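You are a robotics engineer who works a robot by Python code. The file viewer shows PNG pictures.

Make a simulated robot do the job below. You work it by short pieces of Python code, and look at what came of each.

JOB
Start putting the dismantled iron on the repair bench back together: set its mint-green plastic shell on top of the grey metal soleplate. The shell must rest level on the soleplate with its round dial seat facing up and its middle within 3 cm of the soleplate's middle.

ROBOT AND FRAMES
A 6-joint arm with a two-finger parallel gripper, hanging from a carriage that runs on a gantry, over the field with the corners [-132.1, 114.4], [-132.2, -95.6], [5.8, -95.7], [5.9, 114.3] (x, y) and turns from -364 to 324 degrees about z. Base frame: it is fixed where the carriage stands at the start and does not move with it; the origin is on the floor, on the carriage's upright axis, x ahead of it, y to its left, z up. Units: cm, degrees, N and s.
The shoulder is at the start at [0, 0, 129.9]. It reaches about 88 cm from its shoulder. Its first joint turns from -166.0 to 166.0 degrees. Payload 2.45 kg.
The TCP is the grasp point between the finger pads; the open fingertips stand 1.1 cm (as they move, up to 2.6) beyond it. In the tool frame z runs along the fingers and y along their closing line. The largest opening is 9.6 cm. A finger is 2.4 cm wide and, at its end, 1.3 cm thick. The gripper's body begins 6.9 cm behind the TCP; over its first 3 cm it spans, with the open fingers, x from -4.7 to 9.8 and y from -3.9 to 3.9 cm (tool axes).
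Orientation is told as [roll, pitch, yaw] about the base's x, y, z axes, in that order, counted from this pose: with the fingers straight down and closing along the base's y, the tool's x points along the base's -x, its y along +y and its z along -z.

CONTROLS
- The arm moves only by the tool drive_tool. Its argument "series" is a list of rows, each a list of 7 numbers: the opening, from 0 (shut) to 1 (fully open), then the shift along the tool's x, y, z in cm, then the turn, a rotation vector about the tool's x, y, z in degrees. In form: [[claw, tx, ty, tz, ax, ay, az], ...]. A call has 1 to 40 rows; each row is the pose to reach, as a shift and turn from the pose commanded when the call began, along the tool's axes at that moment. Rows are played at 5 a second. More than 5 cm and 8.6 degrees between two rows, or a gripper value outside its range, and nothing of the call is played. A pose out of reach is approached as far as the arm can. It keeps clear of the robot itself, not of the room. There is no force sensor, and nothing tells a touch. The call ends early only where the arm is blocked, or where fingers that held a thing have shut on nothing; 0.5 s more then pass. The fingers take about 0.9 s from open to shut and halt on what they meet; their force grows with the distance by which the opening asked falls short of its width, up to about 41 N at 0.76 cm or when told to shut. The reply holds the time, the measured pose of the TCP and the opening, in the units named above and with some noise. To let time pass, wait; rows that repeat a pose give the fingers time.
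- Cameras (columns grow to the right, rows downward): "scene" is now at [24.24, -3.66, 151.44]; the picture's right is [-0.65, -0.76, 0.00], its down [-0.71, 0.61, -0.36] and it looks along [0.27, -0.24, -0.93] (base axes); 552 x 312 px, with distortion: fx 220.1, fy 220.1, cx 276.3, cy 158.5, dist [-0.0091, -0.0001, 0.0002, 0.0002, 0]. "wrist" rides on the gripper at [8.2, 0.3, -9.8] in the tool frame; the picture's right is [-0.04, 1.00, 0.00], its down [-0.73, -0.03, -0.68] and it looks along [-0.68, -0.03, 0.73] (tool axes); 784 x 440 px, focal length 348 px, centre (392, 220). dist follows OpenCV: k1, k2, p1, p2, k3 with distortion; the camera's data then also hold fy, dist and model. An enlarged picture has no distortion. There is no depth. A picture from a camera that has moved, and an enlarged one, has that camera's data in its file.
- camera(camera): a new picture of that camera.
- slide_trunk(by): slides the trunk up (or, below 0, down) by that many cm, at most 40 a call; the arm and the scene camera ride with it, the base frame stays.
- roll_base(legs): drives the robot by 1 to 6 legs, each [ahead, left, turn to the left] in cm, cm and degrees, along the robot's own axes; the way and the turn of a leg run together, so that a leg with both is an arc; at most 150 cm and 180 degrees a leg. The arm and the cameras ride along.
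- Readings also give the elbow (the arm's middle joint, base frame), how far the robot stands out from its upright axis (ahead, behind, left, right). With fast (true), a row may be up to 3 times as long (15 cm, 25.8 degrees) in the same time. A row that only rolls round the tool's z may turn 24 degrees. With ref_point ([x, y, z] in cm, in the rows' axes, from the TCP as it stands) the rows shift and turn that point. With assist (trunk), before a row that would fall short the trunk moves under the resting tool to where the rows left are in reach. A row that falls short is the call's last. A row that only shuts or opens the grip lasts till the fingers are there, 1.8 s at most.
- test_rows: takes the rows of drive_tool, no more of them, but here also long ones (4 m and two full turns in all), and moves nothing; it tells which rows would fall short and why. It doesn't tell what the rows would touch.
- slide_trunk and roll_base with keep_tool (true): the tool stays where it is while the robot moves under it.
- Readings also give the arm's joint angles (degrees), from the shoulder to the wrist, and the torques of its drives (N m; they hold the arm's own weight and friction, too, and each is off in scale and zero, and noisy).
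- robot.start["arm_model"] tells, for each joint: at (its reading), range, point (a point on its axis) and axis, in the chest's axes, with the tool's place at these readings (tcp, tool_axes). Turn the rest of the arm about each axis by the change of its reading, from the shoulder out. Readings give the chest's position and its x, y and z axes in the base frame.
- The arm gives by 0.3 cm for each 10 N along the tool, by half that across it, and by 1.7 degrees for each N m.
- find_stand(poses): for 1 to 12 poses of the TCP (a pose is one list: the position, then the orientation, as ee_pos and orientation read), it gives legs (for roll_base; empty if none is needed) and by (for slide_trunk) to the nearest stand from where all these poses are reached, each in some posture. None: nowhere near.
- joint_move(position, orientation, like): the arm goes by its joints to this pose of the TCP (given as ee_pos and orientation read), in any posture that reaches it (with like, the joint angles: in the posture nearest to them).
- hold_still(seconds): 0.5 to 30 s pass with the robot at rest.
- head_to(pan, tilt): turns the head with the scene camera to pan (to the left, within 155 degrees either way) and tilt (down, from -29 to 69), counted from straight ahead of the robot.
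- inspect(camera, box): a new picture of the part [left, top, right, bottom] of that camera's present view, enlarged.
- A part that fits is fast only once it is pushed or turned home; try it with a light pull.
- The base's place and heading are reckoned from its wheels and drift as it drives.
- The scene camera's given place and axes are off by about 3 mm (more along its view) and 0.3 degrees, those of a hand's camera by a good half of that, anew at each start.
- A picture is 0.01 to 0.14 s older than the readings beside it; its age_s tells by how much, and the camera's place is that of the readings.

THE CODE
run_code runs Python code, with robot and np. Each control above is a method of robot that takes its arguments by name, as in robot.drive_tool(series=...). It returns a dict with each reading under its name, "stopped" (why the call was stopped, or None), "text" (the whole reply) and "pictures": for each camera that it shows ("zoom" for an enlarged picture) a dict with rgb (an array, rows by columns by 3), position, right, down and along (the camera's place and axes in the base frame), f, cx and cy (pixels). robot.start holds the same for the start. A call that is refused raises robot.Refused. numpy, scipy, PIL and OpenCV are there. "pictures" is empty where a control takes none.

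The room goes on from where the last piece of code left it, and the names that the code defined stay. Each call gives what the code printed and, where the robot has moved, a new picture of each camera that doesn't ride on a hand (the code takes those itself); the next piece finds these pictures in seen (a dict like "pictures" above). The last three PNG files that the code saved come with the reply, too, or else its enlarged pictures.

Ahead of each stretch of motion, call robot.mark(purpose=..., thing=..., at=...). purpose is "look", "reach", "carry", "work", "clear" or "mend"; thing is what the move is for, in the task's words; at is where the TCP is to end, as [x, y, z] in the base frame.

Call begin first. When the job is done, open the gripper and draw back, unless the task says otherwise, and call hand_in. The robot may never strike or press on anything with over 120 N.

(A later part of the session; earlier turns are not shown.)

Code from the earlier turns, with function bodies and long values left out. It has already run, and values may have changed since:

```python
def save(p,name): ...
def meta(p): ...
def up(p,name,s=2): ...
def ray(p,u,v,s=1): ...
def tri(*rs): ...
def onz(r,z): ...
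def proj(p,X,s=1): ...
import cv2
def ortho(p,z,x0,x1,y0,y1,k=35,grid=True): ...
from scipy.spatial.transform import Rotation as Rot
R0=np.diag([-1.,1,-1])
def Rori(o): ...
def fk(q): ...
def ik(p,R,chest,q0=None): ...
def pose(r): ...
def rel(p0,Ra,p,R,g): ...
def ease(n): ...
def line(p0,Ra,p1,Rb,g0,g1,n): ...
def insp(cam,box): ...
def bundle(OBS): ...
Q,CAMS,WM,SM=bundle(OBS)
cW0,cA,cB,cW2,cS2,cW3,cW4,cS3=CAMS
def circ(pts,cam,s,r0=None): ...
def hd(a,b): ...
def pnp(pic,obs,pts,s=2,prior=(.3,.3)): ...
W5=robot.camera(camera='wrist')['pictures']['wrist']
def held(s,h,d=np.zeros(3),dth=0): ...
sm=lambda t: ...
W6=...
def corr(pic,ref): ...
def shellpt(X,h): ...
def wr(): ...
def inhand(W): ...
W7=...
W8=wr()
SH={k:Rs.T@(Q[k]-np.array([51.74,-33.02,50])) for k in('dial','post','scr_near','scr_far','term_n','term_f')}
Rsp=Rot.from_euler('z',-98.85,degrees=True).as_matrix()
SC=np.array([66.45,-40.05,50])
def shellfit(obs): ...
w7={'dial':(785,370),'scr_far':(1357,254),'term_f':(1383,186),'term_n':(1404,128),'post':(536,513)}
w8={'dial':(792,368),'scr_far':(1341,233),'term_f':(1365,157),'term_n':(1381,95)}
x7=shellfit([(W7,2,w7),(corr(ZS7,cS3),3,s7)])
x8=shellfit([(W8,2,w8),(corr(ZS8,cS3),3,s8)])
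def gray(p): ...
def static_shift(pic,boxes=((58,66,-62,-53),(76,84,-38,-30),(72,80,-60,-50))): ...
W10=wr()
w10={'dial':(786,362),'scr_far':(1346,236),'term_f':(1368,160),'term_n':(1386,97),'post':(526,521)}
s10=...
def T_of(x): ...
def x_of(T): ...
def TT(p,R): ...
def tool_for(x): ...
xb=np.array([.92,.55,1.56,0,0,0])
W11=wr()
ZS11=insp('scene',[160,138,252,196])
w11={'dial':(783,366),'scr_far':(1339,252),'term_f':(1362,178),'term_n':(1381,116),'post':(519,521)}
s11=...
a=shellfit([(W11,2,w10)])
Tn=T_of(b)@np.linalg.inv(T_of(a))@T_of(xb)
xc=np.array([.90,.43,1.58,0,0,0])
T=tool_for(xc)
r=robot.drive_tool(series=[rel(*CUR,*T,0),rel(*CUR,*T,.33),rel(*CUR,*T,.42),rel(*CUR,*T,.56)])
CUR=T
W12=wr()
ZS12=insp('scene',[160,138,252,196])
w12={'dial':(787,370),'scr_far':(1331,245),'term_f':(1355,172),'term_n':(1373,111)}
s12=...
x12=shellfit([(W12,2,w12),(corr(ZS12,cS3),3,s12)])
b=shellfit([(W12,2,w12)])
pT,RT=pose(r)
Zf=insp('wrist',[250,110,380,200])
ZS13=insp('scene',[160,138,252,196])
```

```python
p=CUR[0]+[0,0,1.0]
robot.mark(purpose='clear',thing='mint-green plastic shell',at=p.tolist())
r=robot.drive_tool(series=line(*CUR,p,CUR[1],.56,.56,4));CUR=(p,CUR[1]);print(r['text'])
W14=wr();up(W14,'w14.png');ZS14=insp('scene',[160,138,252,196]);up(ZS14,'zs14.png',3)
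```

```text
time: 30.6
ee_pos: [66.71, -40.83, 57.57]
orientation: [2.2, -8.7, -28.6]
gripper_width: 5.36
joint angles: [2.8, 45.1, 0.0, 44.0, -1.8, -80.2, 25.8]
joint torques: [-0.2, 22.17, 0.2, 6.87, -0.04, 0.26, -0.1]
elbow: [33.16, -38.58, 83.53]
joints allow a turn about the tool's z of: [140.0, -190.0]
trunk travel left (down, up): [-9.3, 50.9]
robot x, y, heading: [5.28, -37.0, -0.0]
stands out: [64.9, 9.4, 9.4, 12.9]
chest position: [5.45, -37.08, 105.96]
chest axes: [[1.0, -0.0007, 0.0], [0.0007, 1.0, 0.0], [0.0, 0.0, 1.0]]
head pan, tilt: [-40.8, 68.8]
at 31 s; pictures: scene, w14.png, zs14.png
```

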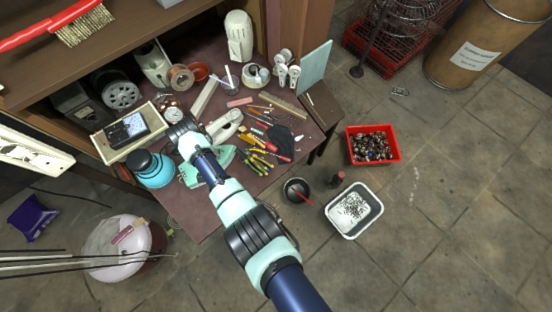

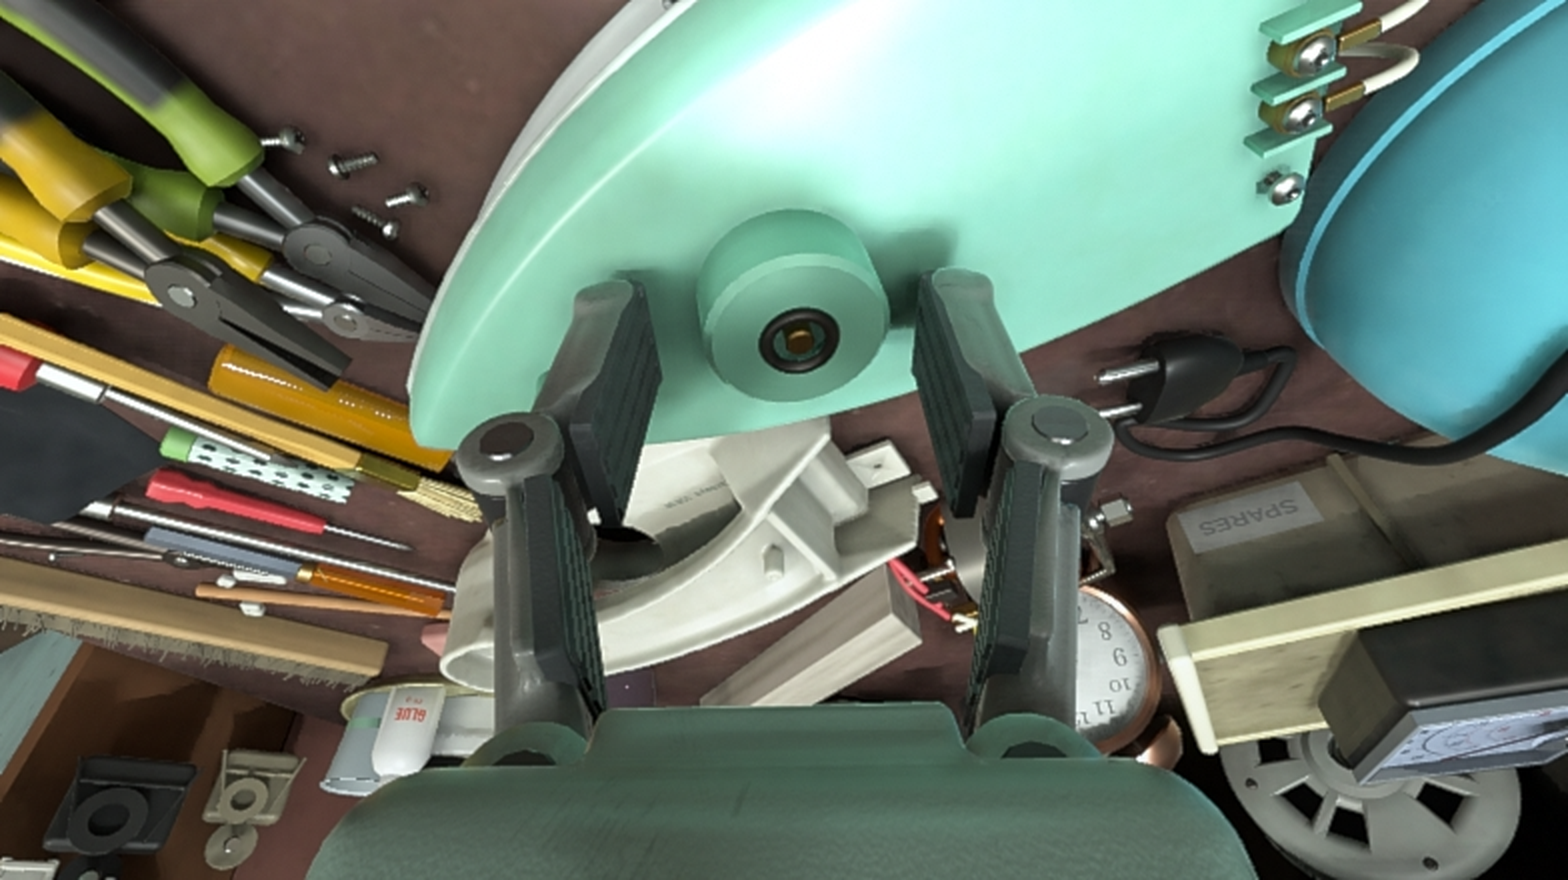

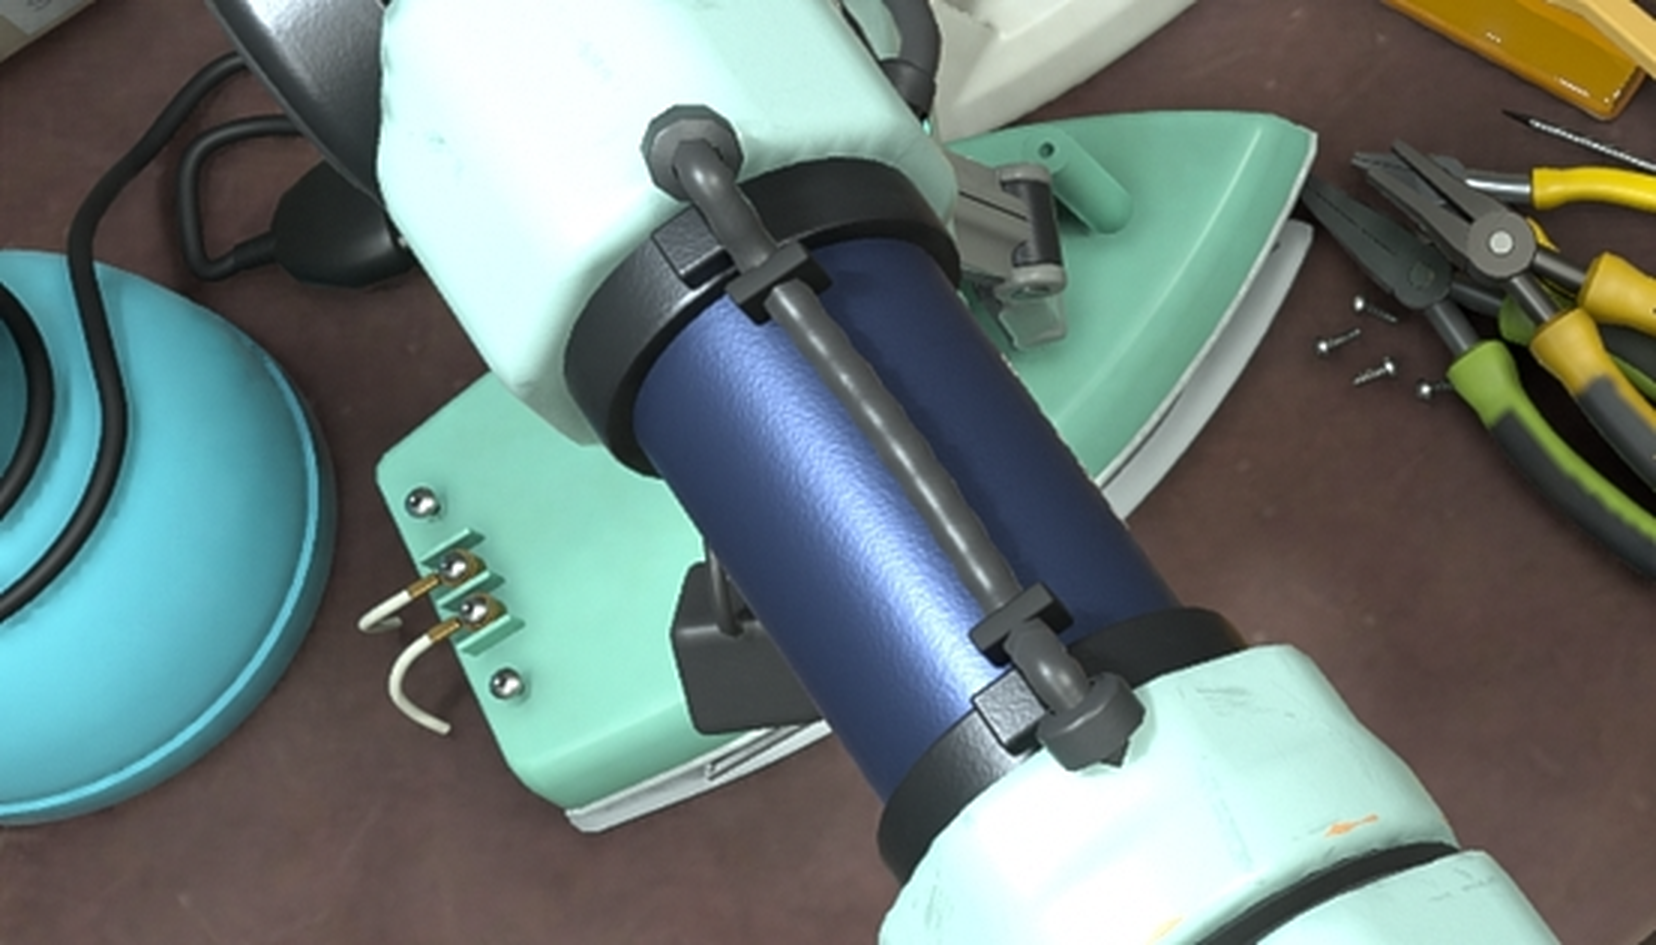

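```python
r14=r
w14={'dial':(799,341),'scr_far':(1292,191),'term_f':(1307,118),'term_n':(1322,55)}
s14={'post':(1046,149),'scr_near':(505,683),'term_n':(473,610),'term_f':(454,566),'scr_far':(420,501),'rearnear':(567,809)}
x14=shellfit([(W14,2,w14),(corr(ZS14,cS3),3,s14)])
b14=shellfit([(W14,2,w14)]);b8=shellfit([(W8,2,w8)]);b7=shellfit([(W7,2,w7)])
SP={k:Rsp.T@(Q[k]-SC) for k in('brass','therm','p1','p2','boss_far','rim')}
SP.update(wire=np.array([-7.34,3.45,2.24]),cn=np.array([-10.2,-4.3,.3]),cf=np.array([-10.2,4.3,.3]),rimf=np.array([-8.5,3.5,1.14]))
for x in (x7,x8,x12,x14,b7,b8,b14):
    Ti=np.linalg.inv(T_of(x));print(x,{k:(Ti@np.r_[SC+Rsp@v,1])[:3].round(2).tolist() for k,v in SP.items()})
```

```text
pos [1.04 0.71 1.88] rpy [ 0.54 -6.71  0.22] rms 4.72
pos [0.96 0.42 2.11] rpy [ 0.45 -8.18 -1.26] rms 0.74
pos [0.57 0.06 1.81] rpy [ 4.41 -5.73 -0.99] rms 0.89
pos [0.43 0.15 1.58] rpy [-0.44  0.39  0.43] rms 0.85
[ 0.46  0.16  1.57 -0.46  0.72  0.74] {'brass': [-1.72, 0.4, 1.67], 'therm': [-3.92, 0.22, 0.97], 'p1': [-9.26, -3.08, 0.17], 'p2': [-9.17, 2.93, 0.21], 'boss_far': [-1.7, 1.98, 0.57], 'rim': [-8.99, -3.57, -0.57], 'wire': [-7.76, 3.39, 0.6], 'cn': [-10.7, -4.31, -1.44], 'cf': [-10.59, 4.29, -1.37], 'rimf': [-8.91, 3.46, -0.51]}
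[ 0.59  0.29  1.61  4.38 -4.41  0.42] {'brass': [-1.71, 0.41, 1.76], 'therm': [-3.96, 0.17, 1.27], 'p1': [-9.32, -3.17, 1.24], 'p2': [-9.27, 2.82, 0.77], 'boss_far': [-1.79, 1.88, 0.53], 'rim': [-9.13, -3.73, 0.52], 'wire': [-7.84, 3.3, 0.99], 'cn': [-10.9, -4.54, -0.13], 'cf': [-10.83, 4.04, -0.79], 'rimf': [-9.08, 3.28, -0.02]}
[ 0.89  0.6   1.56 -1.   -0.37 -0.27] {'brass': [-2.13, -0.09, 1.71], 'therm': [-4.34, -0.31, 1.04], 'p1': [-9.63, -3.69, 0.32], 'p2': [-9.65, 2.32, 0.42], 'boss_far': [-2.16, 1.49, 0.63], 'rim': [-9.37, -4.18, -0.43], 'wire': [-8.24, 2.79, 0.78], 'cn': [-11.08, -4.93, -1.27], 'cf': [-11.12, 3.66, -1.12], 'rimf': [-9.41, 2.86, -0.31]}
[ 1.04  0.71  1.88  0.54 -6.71  0.22] {'brass': [-2.11, -0.13, 1.64], 'therm': [-4.38, -0.35, 1.22], 'p1': [-9.74, -3.7, 1.18], 'p2': [-9.72, 2.31, 1.11], 'boss_far': [-2.25, 1.42, 0.52], 'rim': [-9.58, -4.21, 0.42], 'wire': [-8.27, 2.78, 1.31], 'cn': [-11.37, -4.97, -0.21], 'cf': [-11.34, 3.63, -0.29], 'rimf': [-9.55, 2.83, 0.35]}
[ 0.43  0.15  1.58 -0.44  0.39  0.43] {'brass': [-1.68, 0.4, 1.67], 'therm': [-3.89, 0.2, 0.97], 'p1': [-9.21, -3.12, 0.21], 'p2': [-9.16, 2.89, 0.25], 'boss_far': [-1.68, 1.97, 0.57], 'rim': [-8.95, -3.62, -0.53], 'wire': [-7.75, 3.35, 0.63], 'cn': [-10.66, -4.36, -1.39], 'cf': [-10.59, 4.24, -1.32], 'rimf': [-8.9, 3.42, -0.48]}
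[ 0.57  0.06  1.81  4.41 -5.73 -0.99] {'brass': [-1.67, 0.59, 1.59], 'therm': [-3.93, 0.3, 1.15], 'p1': [-9.22, -3.17, 1.25], 'p2': [-9.32, 2.82, 0.79], 'boss_far': [-1.82, 2.06, 0.37], 'rim': [-9.02, -3.72, 0.52], 'wire': [-7.89, 3.34, 0.97], 'cn': [-10.79, -4.56, -0.08], 'cf': [-10.94, 4.01, -0.73], 'rimf': [-9.15, 3.29, -0.01]}
[ 0.96  0.42  2.11  0.45 -8.18 -1.26] {'brass': [-2.03, 0.1, 1.45], 'therm': [-4.3, -0.17, 1.09], 'p1': [-9.58, -3.66, 1.17], 'p2': [-9.7, 2.35, 1.14], 'boss_far': [-2.23, 1.65, 0.34], 'rim': [-9.41, -4.16, 0.41], 'wire': [-8.27, 2.86, 1.3], 'cn': [-11.2, -4.96, -0.18], 'cf': [-11.39, 3.63, -0.22], 'rimf': [-9.57, 2.88, 0.37]}
at 31 s; pictures: none, as the robot has not moved
```

```python
Rl=Rori([0,-10,-29]);Tl=T_of([1,.5,1.6,0,0,-.9])
pl=Tl[:3,3]+[0,0,5.3]-2.0*np.r_[Rl[:2,2],0]
GRIP=np.linalg.inv(Tl)@TT(pl,Rl)
xa=np.array([1.1,.52,1.94,.5,-7.5,-.9]);T=tool_for(xa)
print(T[0],Rot.from_matrix(T[1]@R0).as_euler('xyz',degrees=True))
rows=line(*CUR,*T,.56,.52,5);rows.append(rel(*CUR,*T,0))
t=robot.test_rows(series=rows)['text'];print(t)
if 'every row' in t:
    robot.mark(purpose='mend',thing='mint-green plastic shell',at=T[0].tolist())
    r=robot.drive_tool(series=rows);CUR=T;print(r['text'])
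    W15=wr();up(W15,'w15.png');ZS15=insp('scene',[160,138,252,196]);up(ZS15,'zs15.png',3)
```

```text
[ 66.56 -40.36  57.18] [ -7.09 -12.86 -27.56]
every row is in reach
time: 33.0
ee_pos: [66.36, -40.22, 57.21]
orientation: [-7.1, -13.1, -27.3]
gripper_width: 3.44
joint angles: [-1.6, 45.1, 0.0, 42.5, -12.7, -79.8, 31.1]
joint torques: [0.16, 21.63, 0.22, 7.07, -0.28, 0.2, -0.14]
elbow: [33.08, -35.95, 83.64]
joints allow a turn about the tool's z of: [140.0, -200.0]
trunk travel left (down, up): [-9.3, 50.9]
robot x, y, heading: [5.28, -37.0, -0.0]
stands out: [64.7, 9.4, 9.4, 12.9]
chest position: [5.45, -37.08, 105.96]
chest axes: [[1.0, -0.0007, 0.0], [0.0007, 1.0, 0.0], [0.0, 0.0, 1.0]]
head pan, tilt: [-40.8, 68.8]
at 33 s; pictures: scene, w15.png, zs15.png
```

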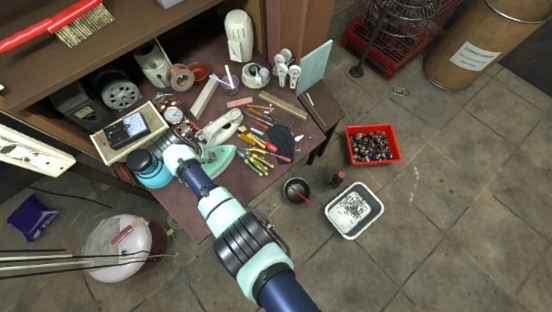

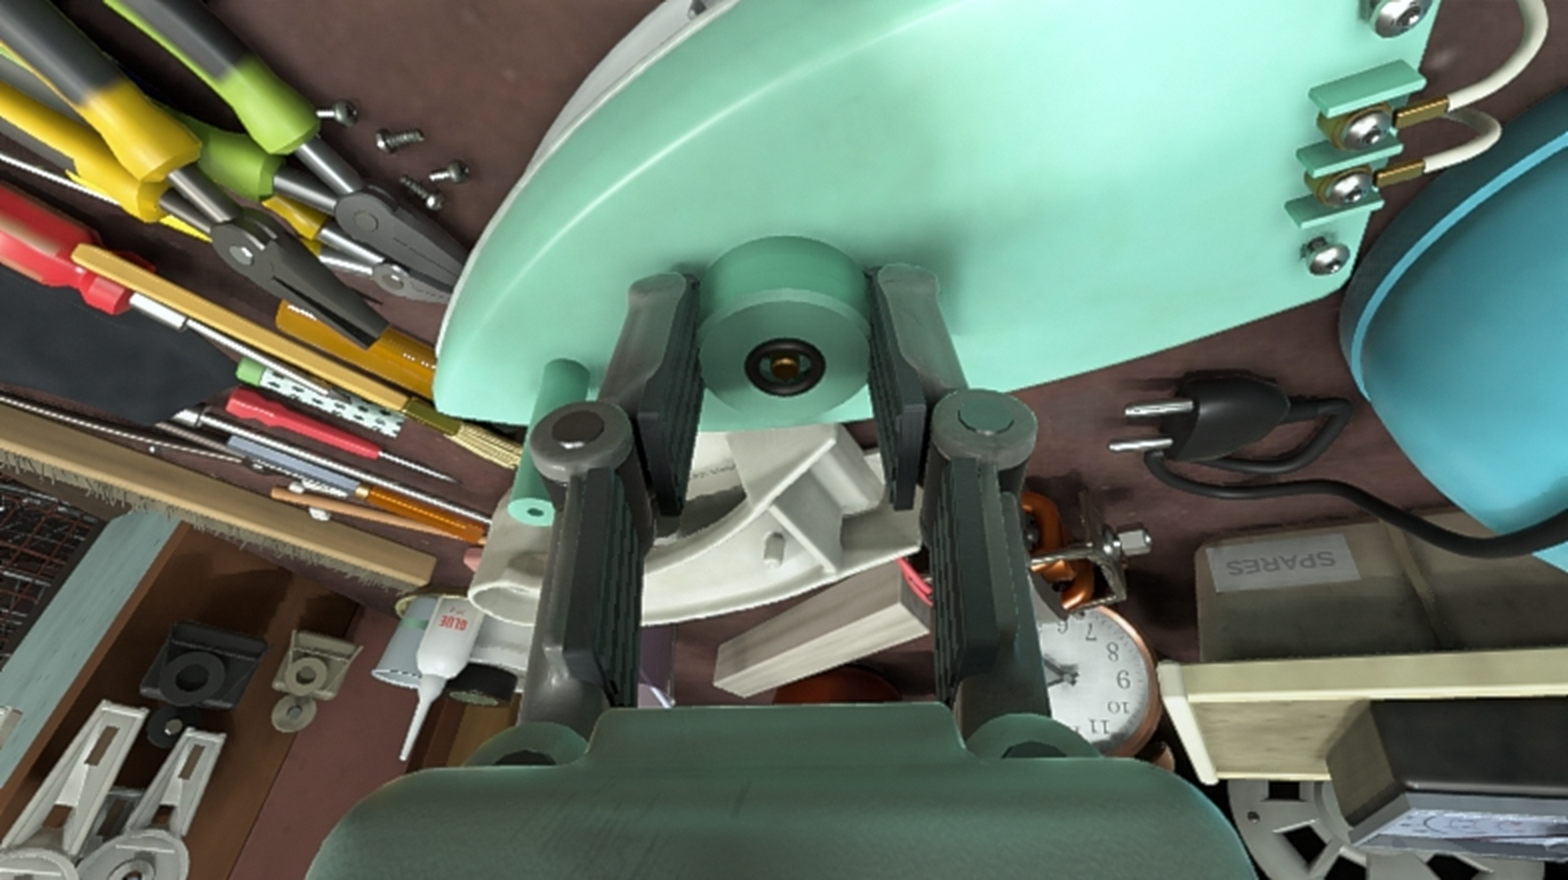

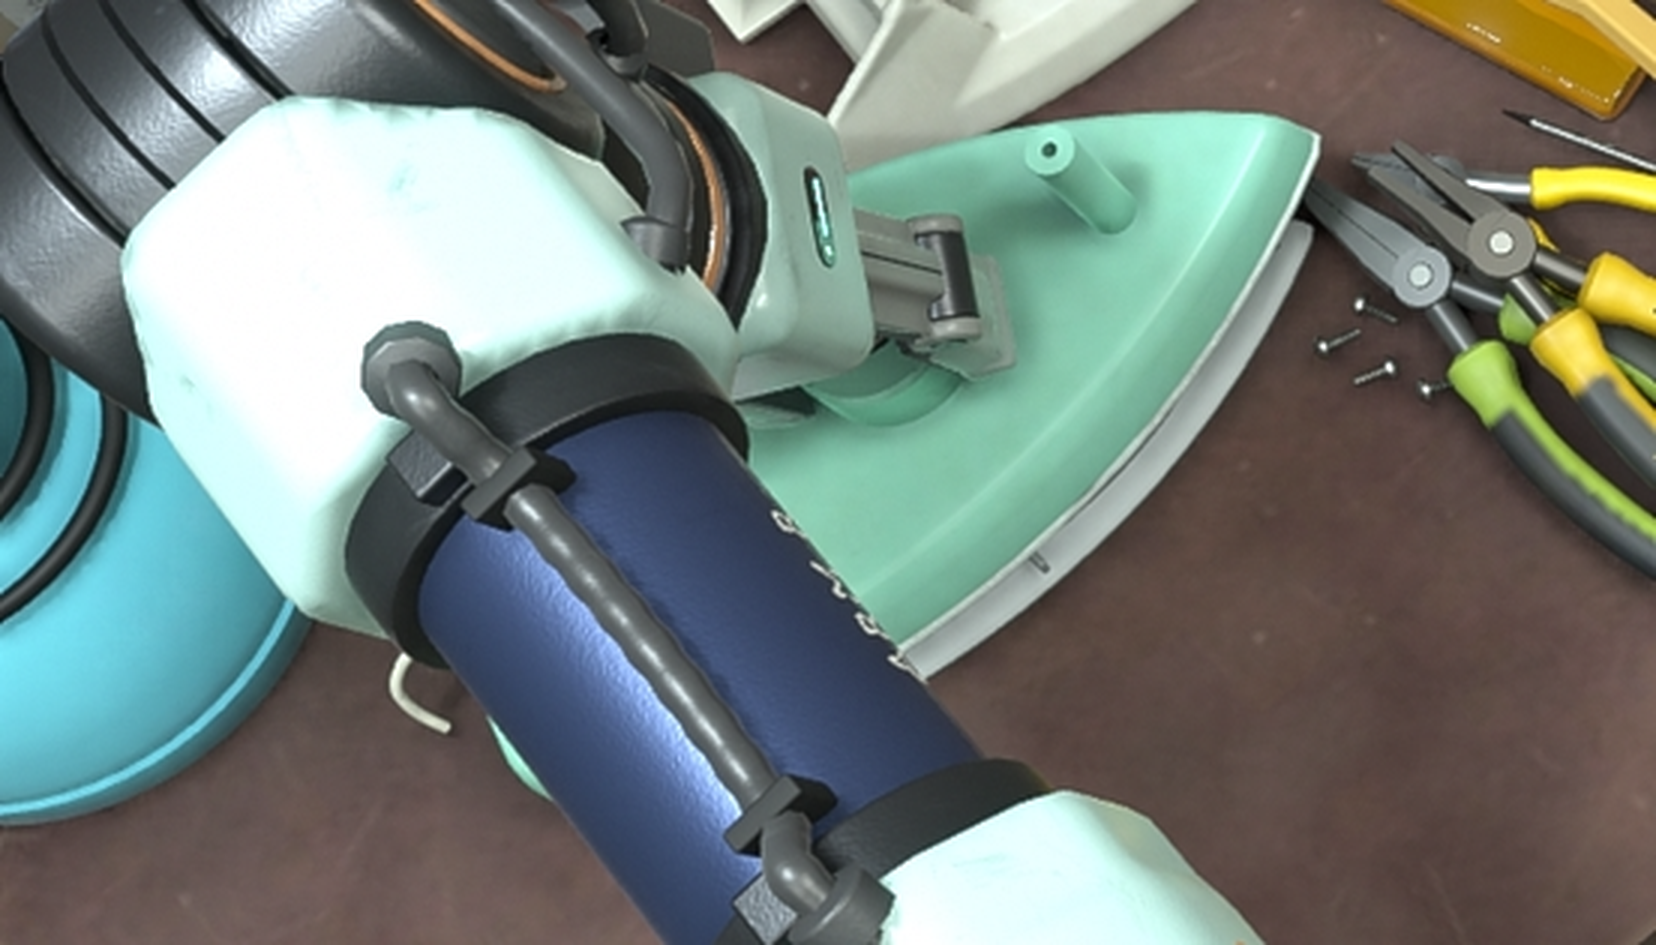

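```python
w15={'dial':(785,368),'scr_far':(1331,261),'term_f':(1354,191),'term_n':(1372,132),'post':(535,513),'scr_near':(1408,16)}
b15=shellfit([(W15,2,w15)])
xa=np.array([1.14,.52,1.94,.5,-7.6,-.9]);GRIP=np.linalg.inv(T_of(xa))@TT(*CUR)
xb=np.array([1.48,.52,1.58,0,0,-.7])
rows=[]
for i in range(1,8):
    t=i/7;x=xa+(xb-xa)*sm(t/.75);x[2]+=0.3*np.sin(np.pi*t);rows.append(rel(*CUR,*tool_for(x),0))
robot.mark(purpose='mend',thing='mint-green plastic shell',at=tool_for(xb)[0].tolist())
r=robot.drive_tool(series=rows);CUR=tool_for(xb);print(r['text'],CUR[0])
W16=wr();up(W16,'w16.png');ZS16=insp('scene',[160,138,252,196]);up(ZS16,'zs16.png',3)
for k in s10: print(k,proj(corr(ZS16,cS3),(T_of(xb)@np.r_[SH[k],1])[:3],3))
```

```text
pos [1.01 0.47 2.07] rpy [-1.2  -7.71 -1.01] rms 1.12
time: 34.6
ee_pos: [66.39, -41.26, 56.83]
orientation: [0.3, -10.0, -28.7]
gripper_width: 3.44
joint angles: [2.4, 44.0, 0.0, 44.9, -4.2, -79.8, 26.7]
joint torques: [0.15, 21.23, 0.28, 7.41, -0.01, 0.21, -0.13]
elbow: [32.85, -38.31, 83.19]
joints allow a turn about the tool's z of: [140.0, -200.0]
trunk travel left (down, up): [-9.3, 50.9]
robot x, y, heading: [5.28, -37.0, -0.0]
stands out: [64.5, 9.4, 9.4, 12.9]
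chest position: [5.44, -37.08, 105.97]
chest axes: [[1.0, -0.0007, -0.0001], [0.0007, 1.0, 0.0], [0.0001, 0.0, 1.0]]
head pan, tilt: [-40.8, 68.8] [ 66.44 -41.39  56.89]
post [1110.86  149.47]
scr_near [513.72 658.93]
term_n [481.1 584.1]
term_f [460.62 539.84]
scr_far [426.51 475.84]
rearnear [564.6  800.43]
at 35 s; pictures: scene, w16.png, zs16.png
```

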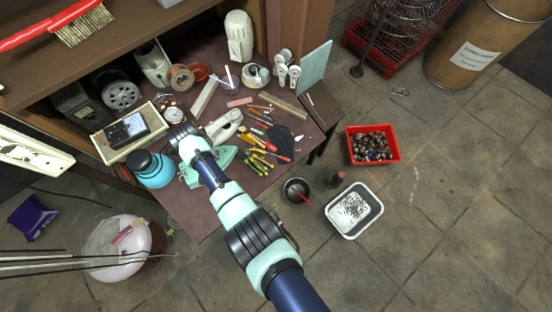

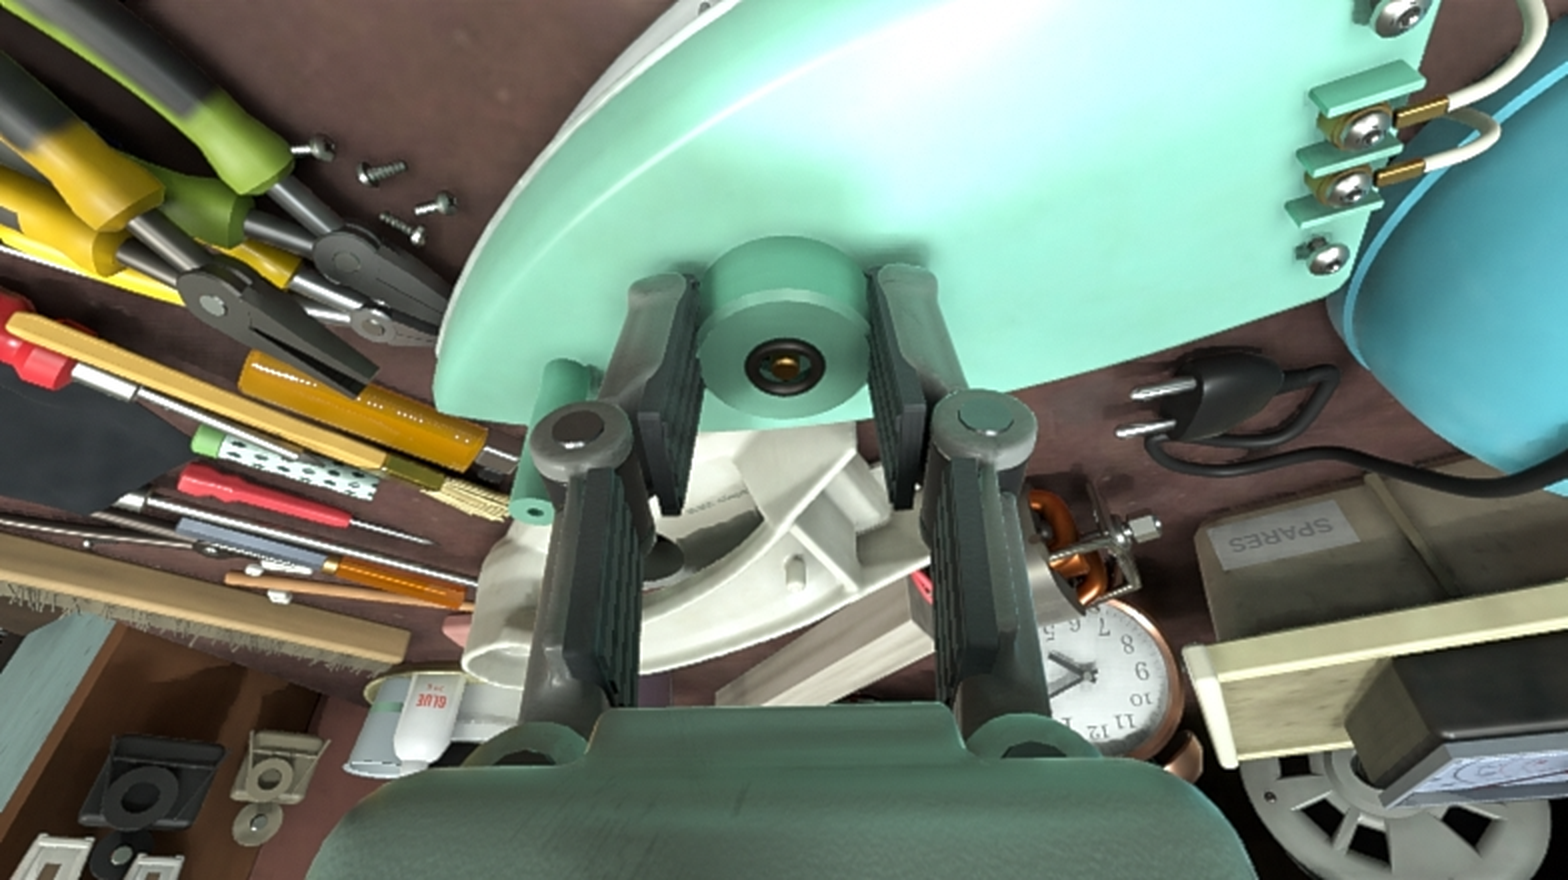

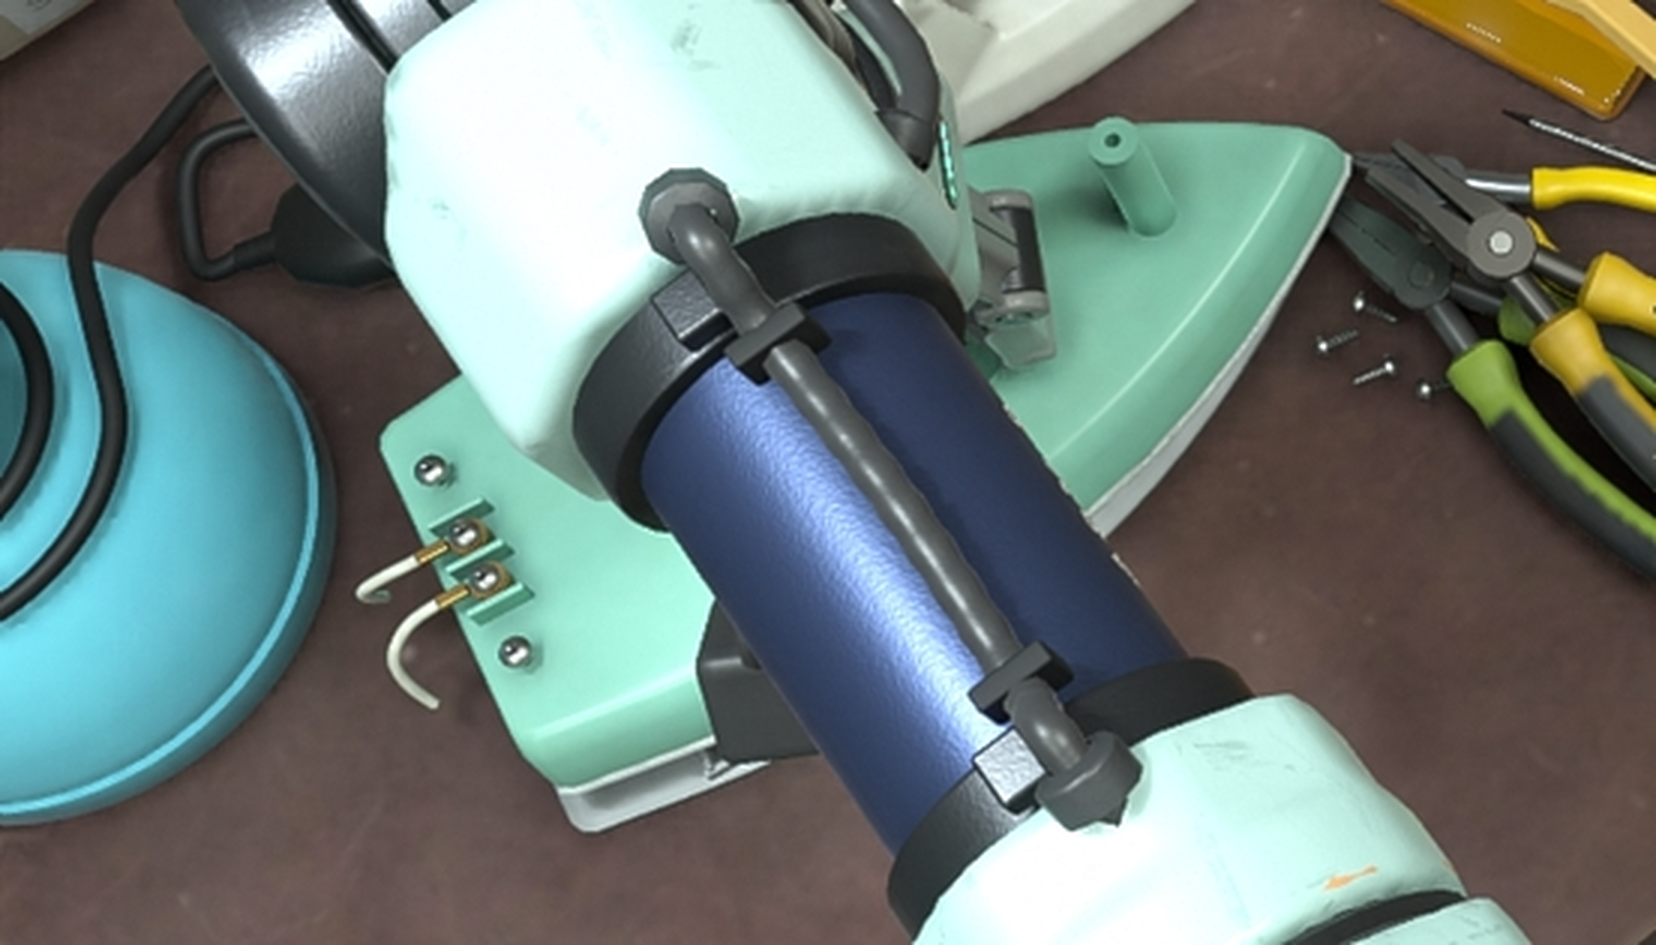

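```python
s16={'post':(1113,141),'scr_near':(514,651),'term_n':(484,578),'term_f':(463,534),'scr_far':(429,470),'rearnear':(558,790)}
x16=shellfit([(W16,2,w15),(corr(ZS16,cS3),3,s16)]);b16=shellfit([(W16,2,w15)])
p=CUR[0]+[0,0,.8]
robot.mark(purpose='clear',thing='mint-green plastic shell',at=p.tolist())
rows=[[.33,0,0,0,0,0,0],[.42,0,0,0,0,0,0],[.52,0,0,0,0,0,0]]+line(*CUR,p,CUR[1],.56,.56,3)
r=robot.drive_tool(series=rows);CUR=(p,CUR[1]);print(r['text'])
W17=wr();up(W17,'w17.png');ZS17=insp('scene',[160,138,252,196]);up(ZS17,'zs17.png',3)
```

```text
pos [1.45 0.49 1.58] rpy [-2.43  1.33 -0.15] rms 3.61
pos [1.38 0.49 1.63] rpy [-1.79  0.19 -0.93] rms 1.11
time: 36.6
ee_pos: [66.41, -41.22, 57.54]
orientation: [0.3, -10.0, -28.7]
gripper_width: 5.42
joint angles: [2.3, 43.6, 0.0, 46.9, -4.2, -81.5, 26.7]
joint torques: [0.05, 22.04, 0.29, 7.1, -0.1, 0.31, -0.12]
elbow: [32.21, -38.16, 82.8]
joints allow a turn about the tool's z of: [140.0, -200.0]
trunk travel left (down, up): [-9.3, 50.9]
robot x, y, heading: [5.28, -37.0, -0.0]
stands out: [64.5, 9.4, 9.4, 12.9]
chest position: [5.44, -37.08, 105.96]
chest axes: [[1.0, -0.0007, -0.0001], [0.0007, 1.0, 0.0], [0.0001, 0.0, 1.0]]
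head pan, tilt: [-40.8, 68.8]
at 37 s; pictures: scene, w17.png, zs17.png
```

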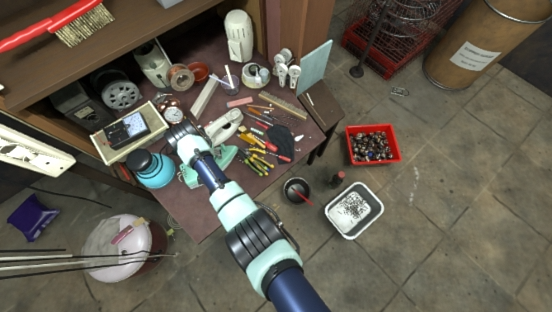

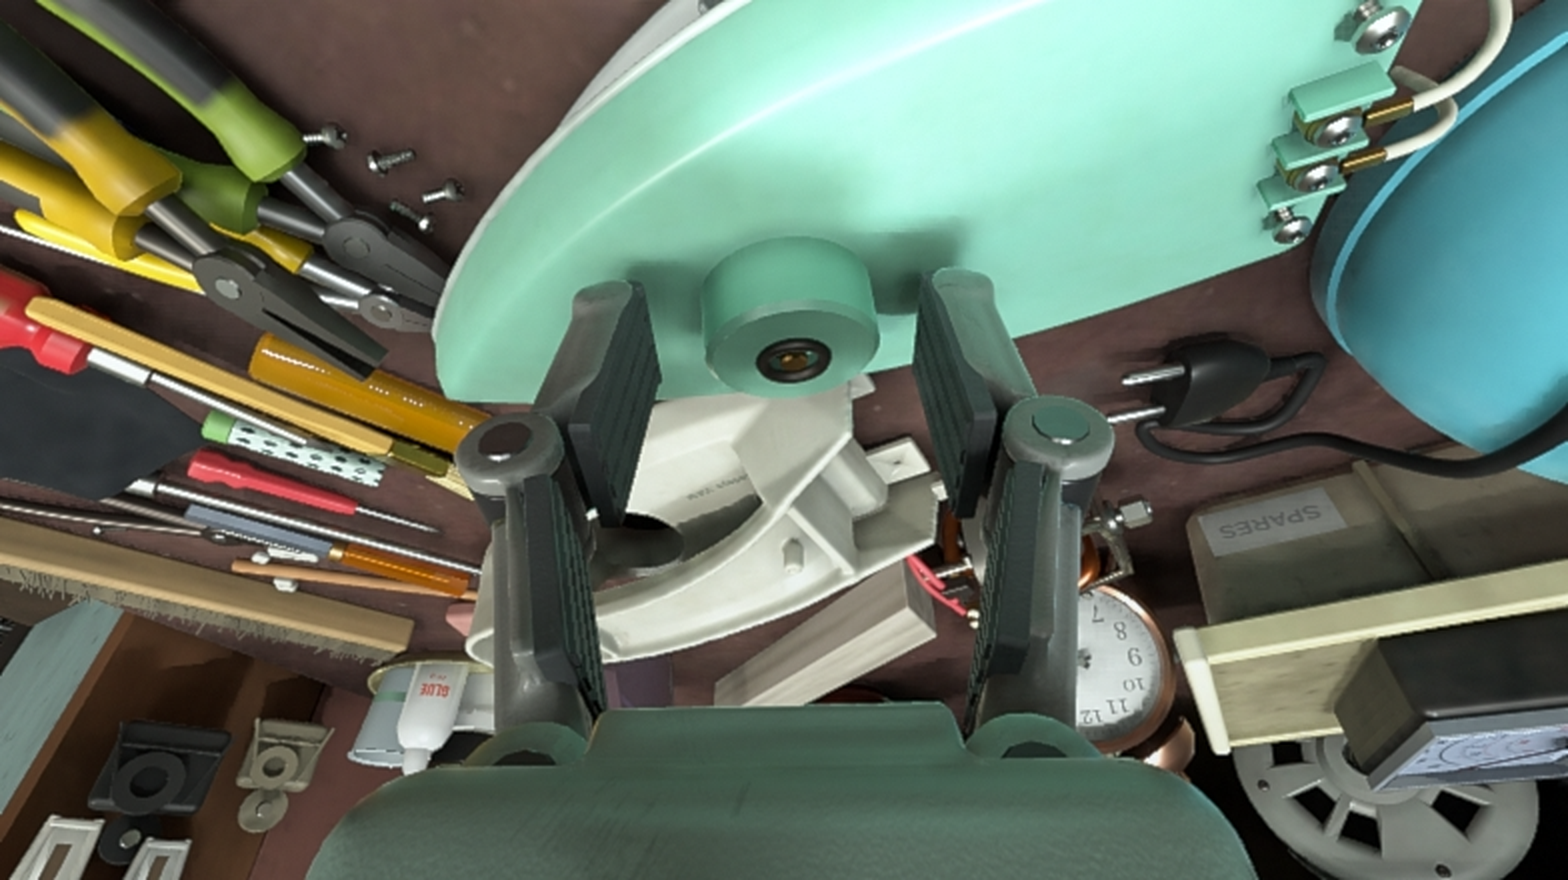

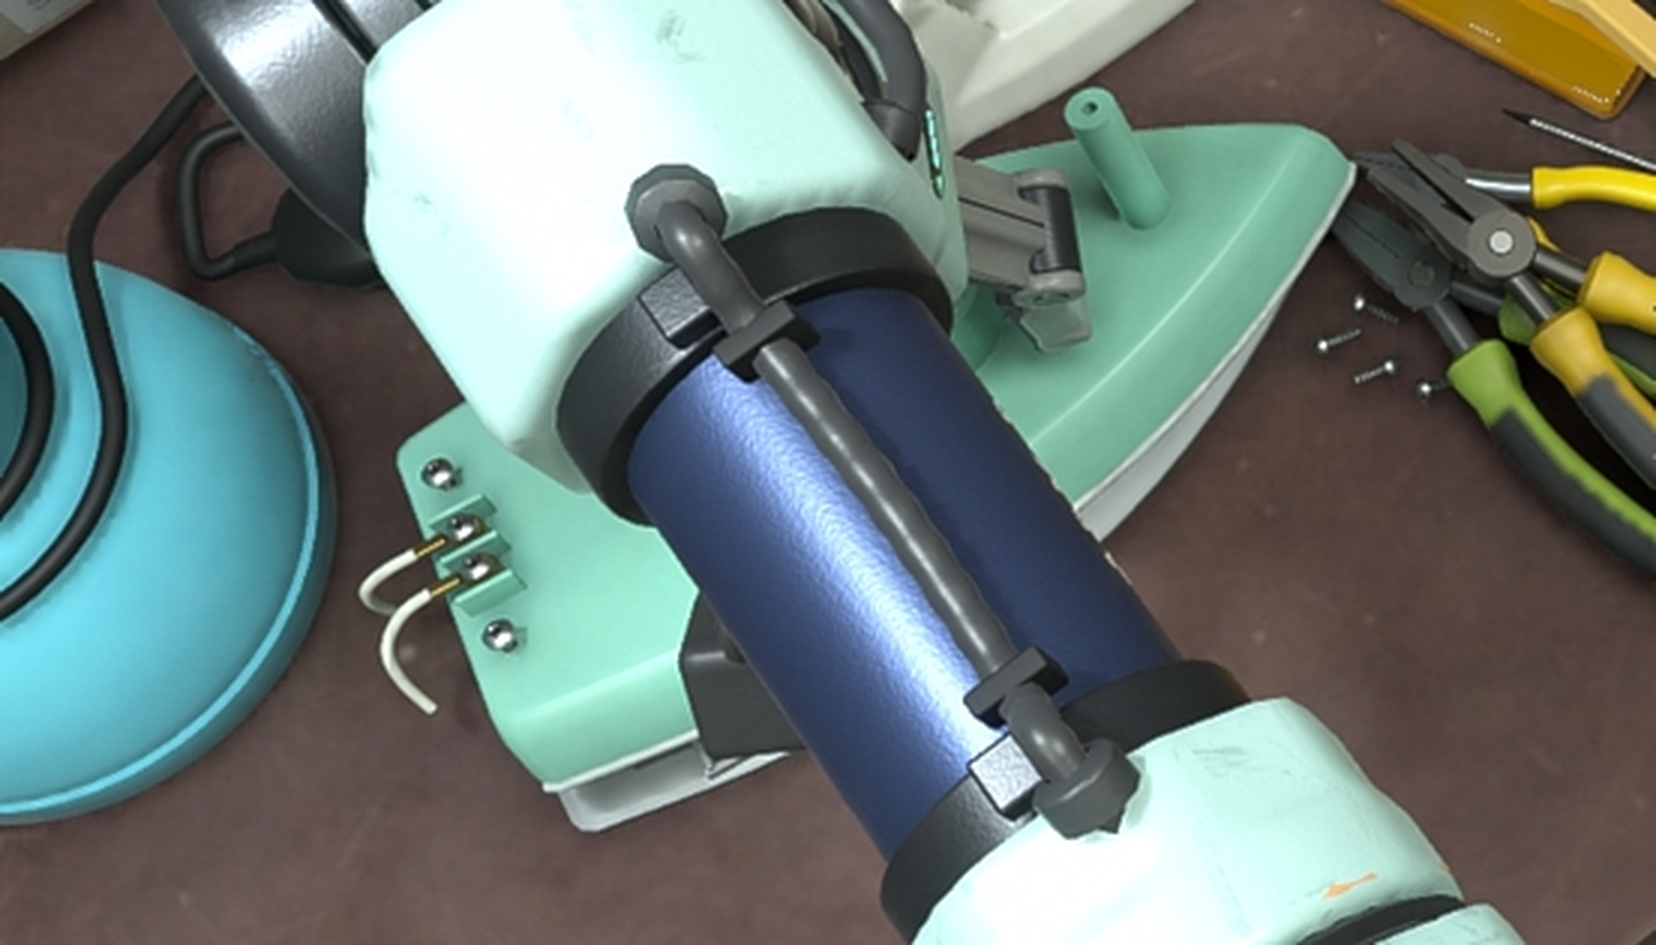

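```python
r17=r
w17={'dial':(793,363),'scr_far':(1294,232),'term_f':(1323,180),'term_n':(1344,134),'scr_near':(1387,36)}
s17={'post':(1090,107),'scr_near':(498,633),'term_n':(476,565),'term_f':(459,526),'scr_far':(436,471),'rearnear':(546,789)}
x17=shellfit([(W17,2,w17),(corr(ZS17,cS3),3,s17)]);b17=shellfit([(W17,2,w17)])
# static features in the wrist pictures (2x px): plier rivets, plug pin tips, handle pin
STW={
'5':(W5,{'rivA':(366,581),'rivB':(431,550),'pinA':(891,626),'pinB':(884,637),'boss_f':(668,568),'boss_n':(746,542),'therm':(818,583)},w7),
'6':(W6,{'rivA':(255,243),'rivB':(366,201),'rivC':(393,261),'hpin':(776,497)},w7),
'7':(W7,{'rivA':(184,321),'rivB':(315,274),'rivC':(346,326),'hpin':(771,571),'pinA':(1100,390),'pinB':(1086,424)},w7),
'8':(W8,{'rivA':(194,325),'rivB':(323,275),'rivC':(353,329),'hpin':(773,571),'pinA':(1103,392),'pinB':(1088,426)},w8),
'10':(W10,{'rivA':(206,309),'rivB':(332,262),'rivC':(361,316),'hpin':(774,559),'pinA':(1098,382),'pinB':(1084,415)},w10),
'11':(W11,{'rivA':(152,320),'rivB':(296,274),'rivC':(327,339),'hpin':(773,598),'pinA':(1109,398),'pinB':(1093,437)},w11),
'12':(W12,{'rivA':(158,325),'rivB':(301,279),'rivC':(332,343),'hpin':(773,601),'pinA':(1107,401)},w12),
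'14':(W14,{'rivA':(181,295),'rivB':(317,252),'rivC':(345,318),'hpin':(772,572),'pinA':(1098,378)},w14),
'15':(W15,{'rivA':(239,254),'rivB':(368,221),'rivC':(392,277),'hpin':(773,561),'pinA':(1124,411),'pinB':(1108,447)},w15),
'16':(W16,{'rivA':(212,304),'rivB':(346,262),'rivC':(374,323),'hpin':(796,585),'pinA':(1131,395),'pinB':(1116,433)},w15),
'17':(W17,{'rivA':(227,289),'rivB':(355,247),'rivC':(381,310),'hpin':(793,565),'pinA':(1122,380)},w17)}
# refine dial centre automatically from the dark ring
def ringfit(W,uv):
    g=cv2.resize(np.asarray(W['rgb']).astype('uint8'),None,fx=8,fy=8,interpolation=cv2.INTER_CUBIC).astype('float32');u,v=int(uv[0]*4),int(uv[1]*4)
    c=g[v-150:v+150,u-200:u+200,1];th=(np.percentile(c,70)+np.percentile(c,10))/2
    cs,_=cv2.findContours((c<th).astype('uint8'),cv2.RETR_EXTERNAL,cv2.CHAIN_APPROX_NONE);e=cv2.fitEllipse(max(cs,key=cv2.contourArea))
    return np.array([(e[0][0]+u-200+.5)/4-.5,(e[0][1]+v-150+.5)/4-.5,e[1][0]/4,e[1][1]/4,e[2]])
for k,(W,st,sh) in STW.items(): print(k,sh['dial'],ringfit(W,sh['dial']))
ZS17b=insp('scene',[140,120,290,205]);up(ZS17b,'zs17b.png',3)
```

```text
pos [1.45 0.09 1.76] rpy [-15.23   0.8   -0.12] rms 4.07
pos [1.35 0.1  1.76] rpy [-14.75  -0.21  -0.76] rms 1.13
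5 (785, 370) [778.79 365.16  55.11  96.16  96.6 ]
6 (785, 370) [783.9  366.03  54.87  82.58  89.25]
7 (785, 370) [783.89 366.15  54.63  82.56  89.17]
8 (792, 368) [790.78 365.74  61.93  84.18  83.88]
10 (786, 362) [785.02 361.14  63.14  84.33  86.73]
11 (783, 366) [782.52 365.54  63.15  84.34  87.08]
12 (787, 370) [785.68 368.89  62.51  84.23  84.06]
14 (799, 341) [799.06 340.2   63.72  82.26  73.43]
15 (785, 368) [784.4  366.22  57.48  81.02  88.83]
16 (785, 368) [784.58 366.29  57.65  80.9   88.82]
17 (793, 363) [793.24 359.51  45.12  77.01  82.86]
at 37 s; pictures: zs17b.png
```

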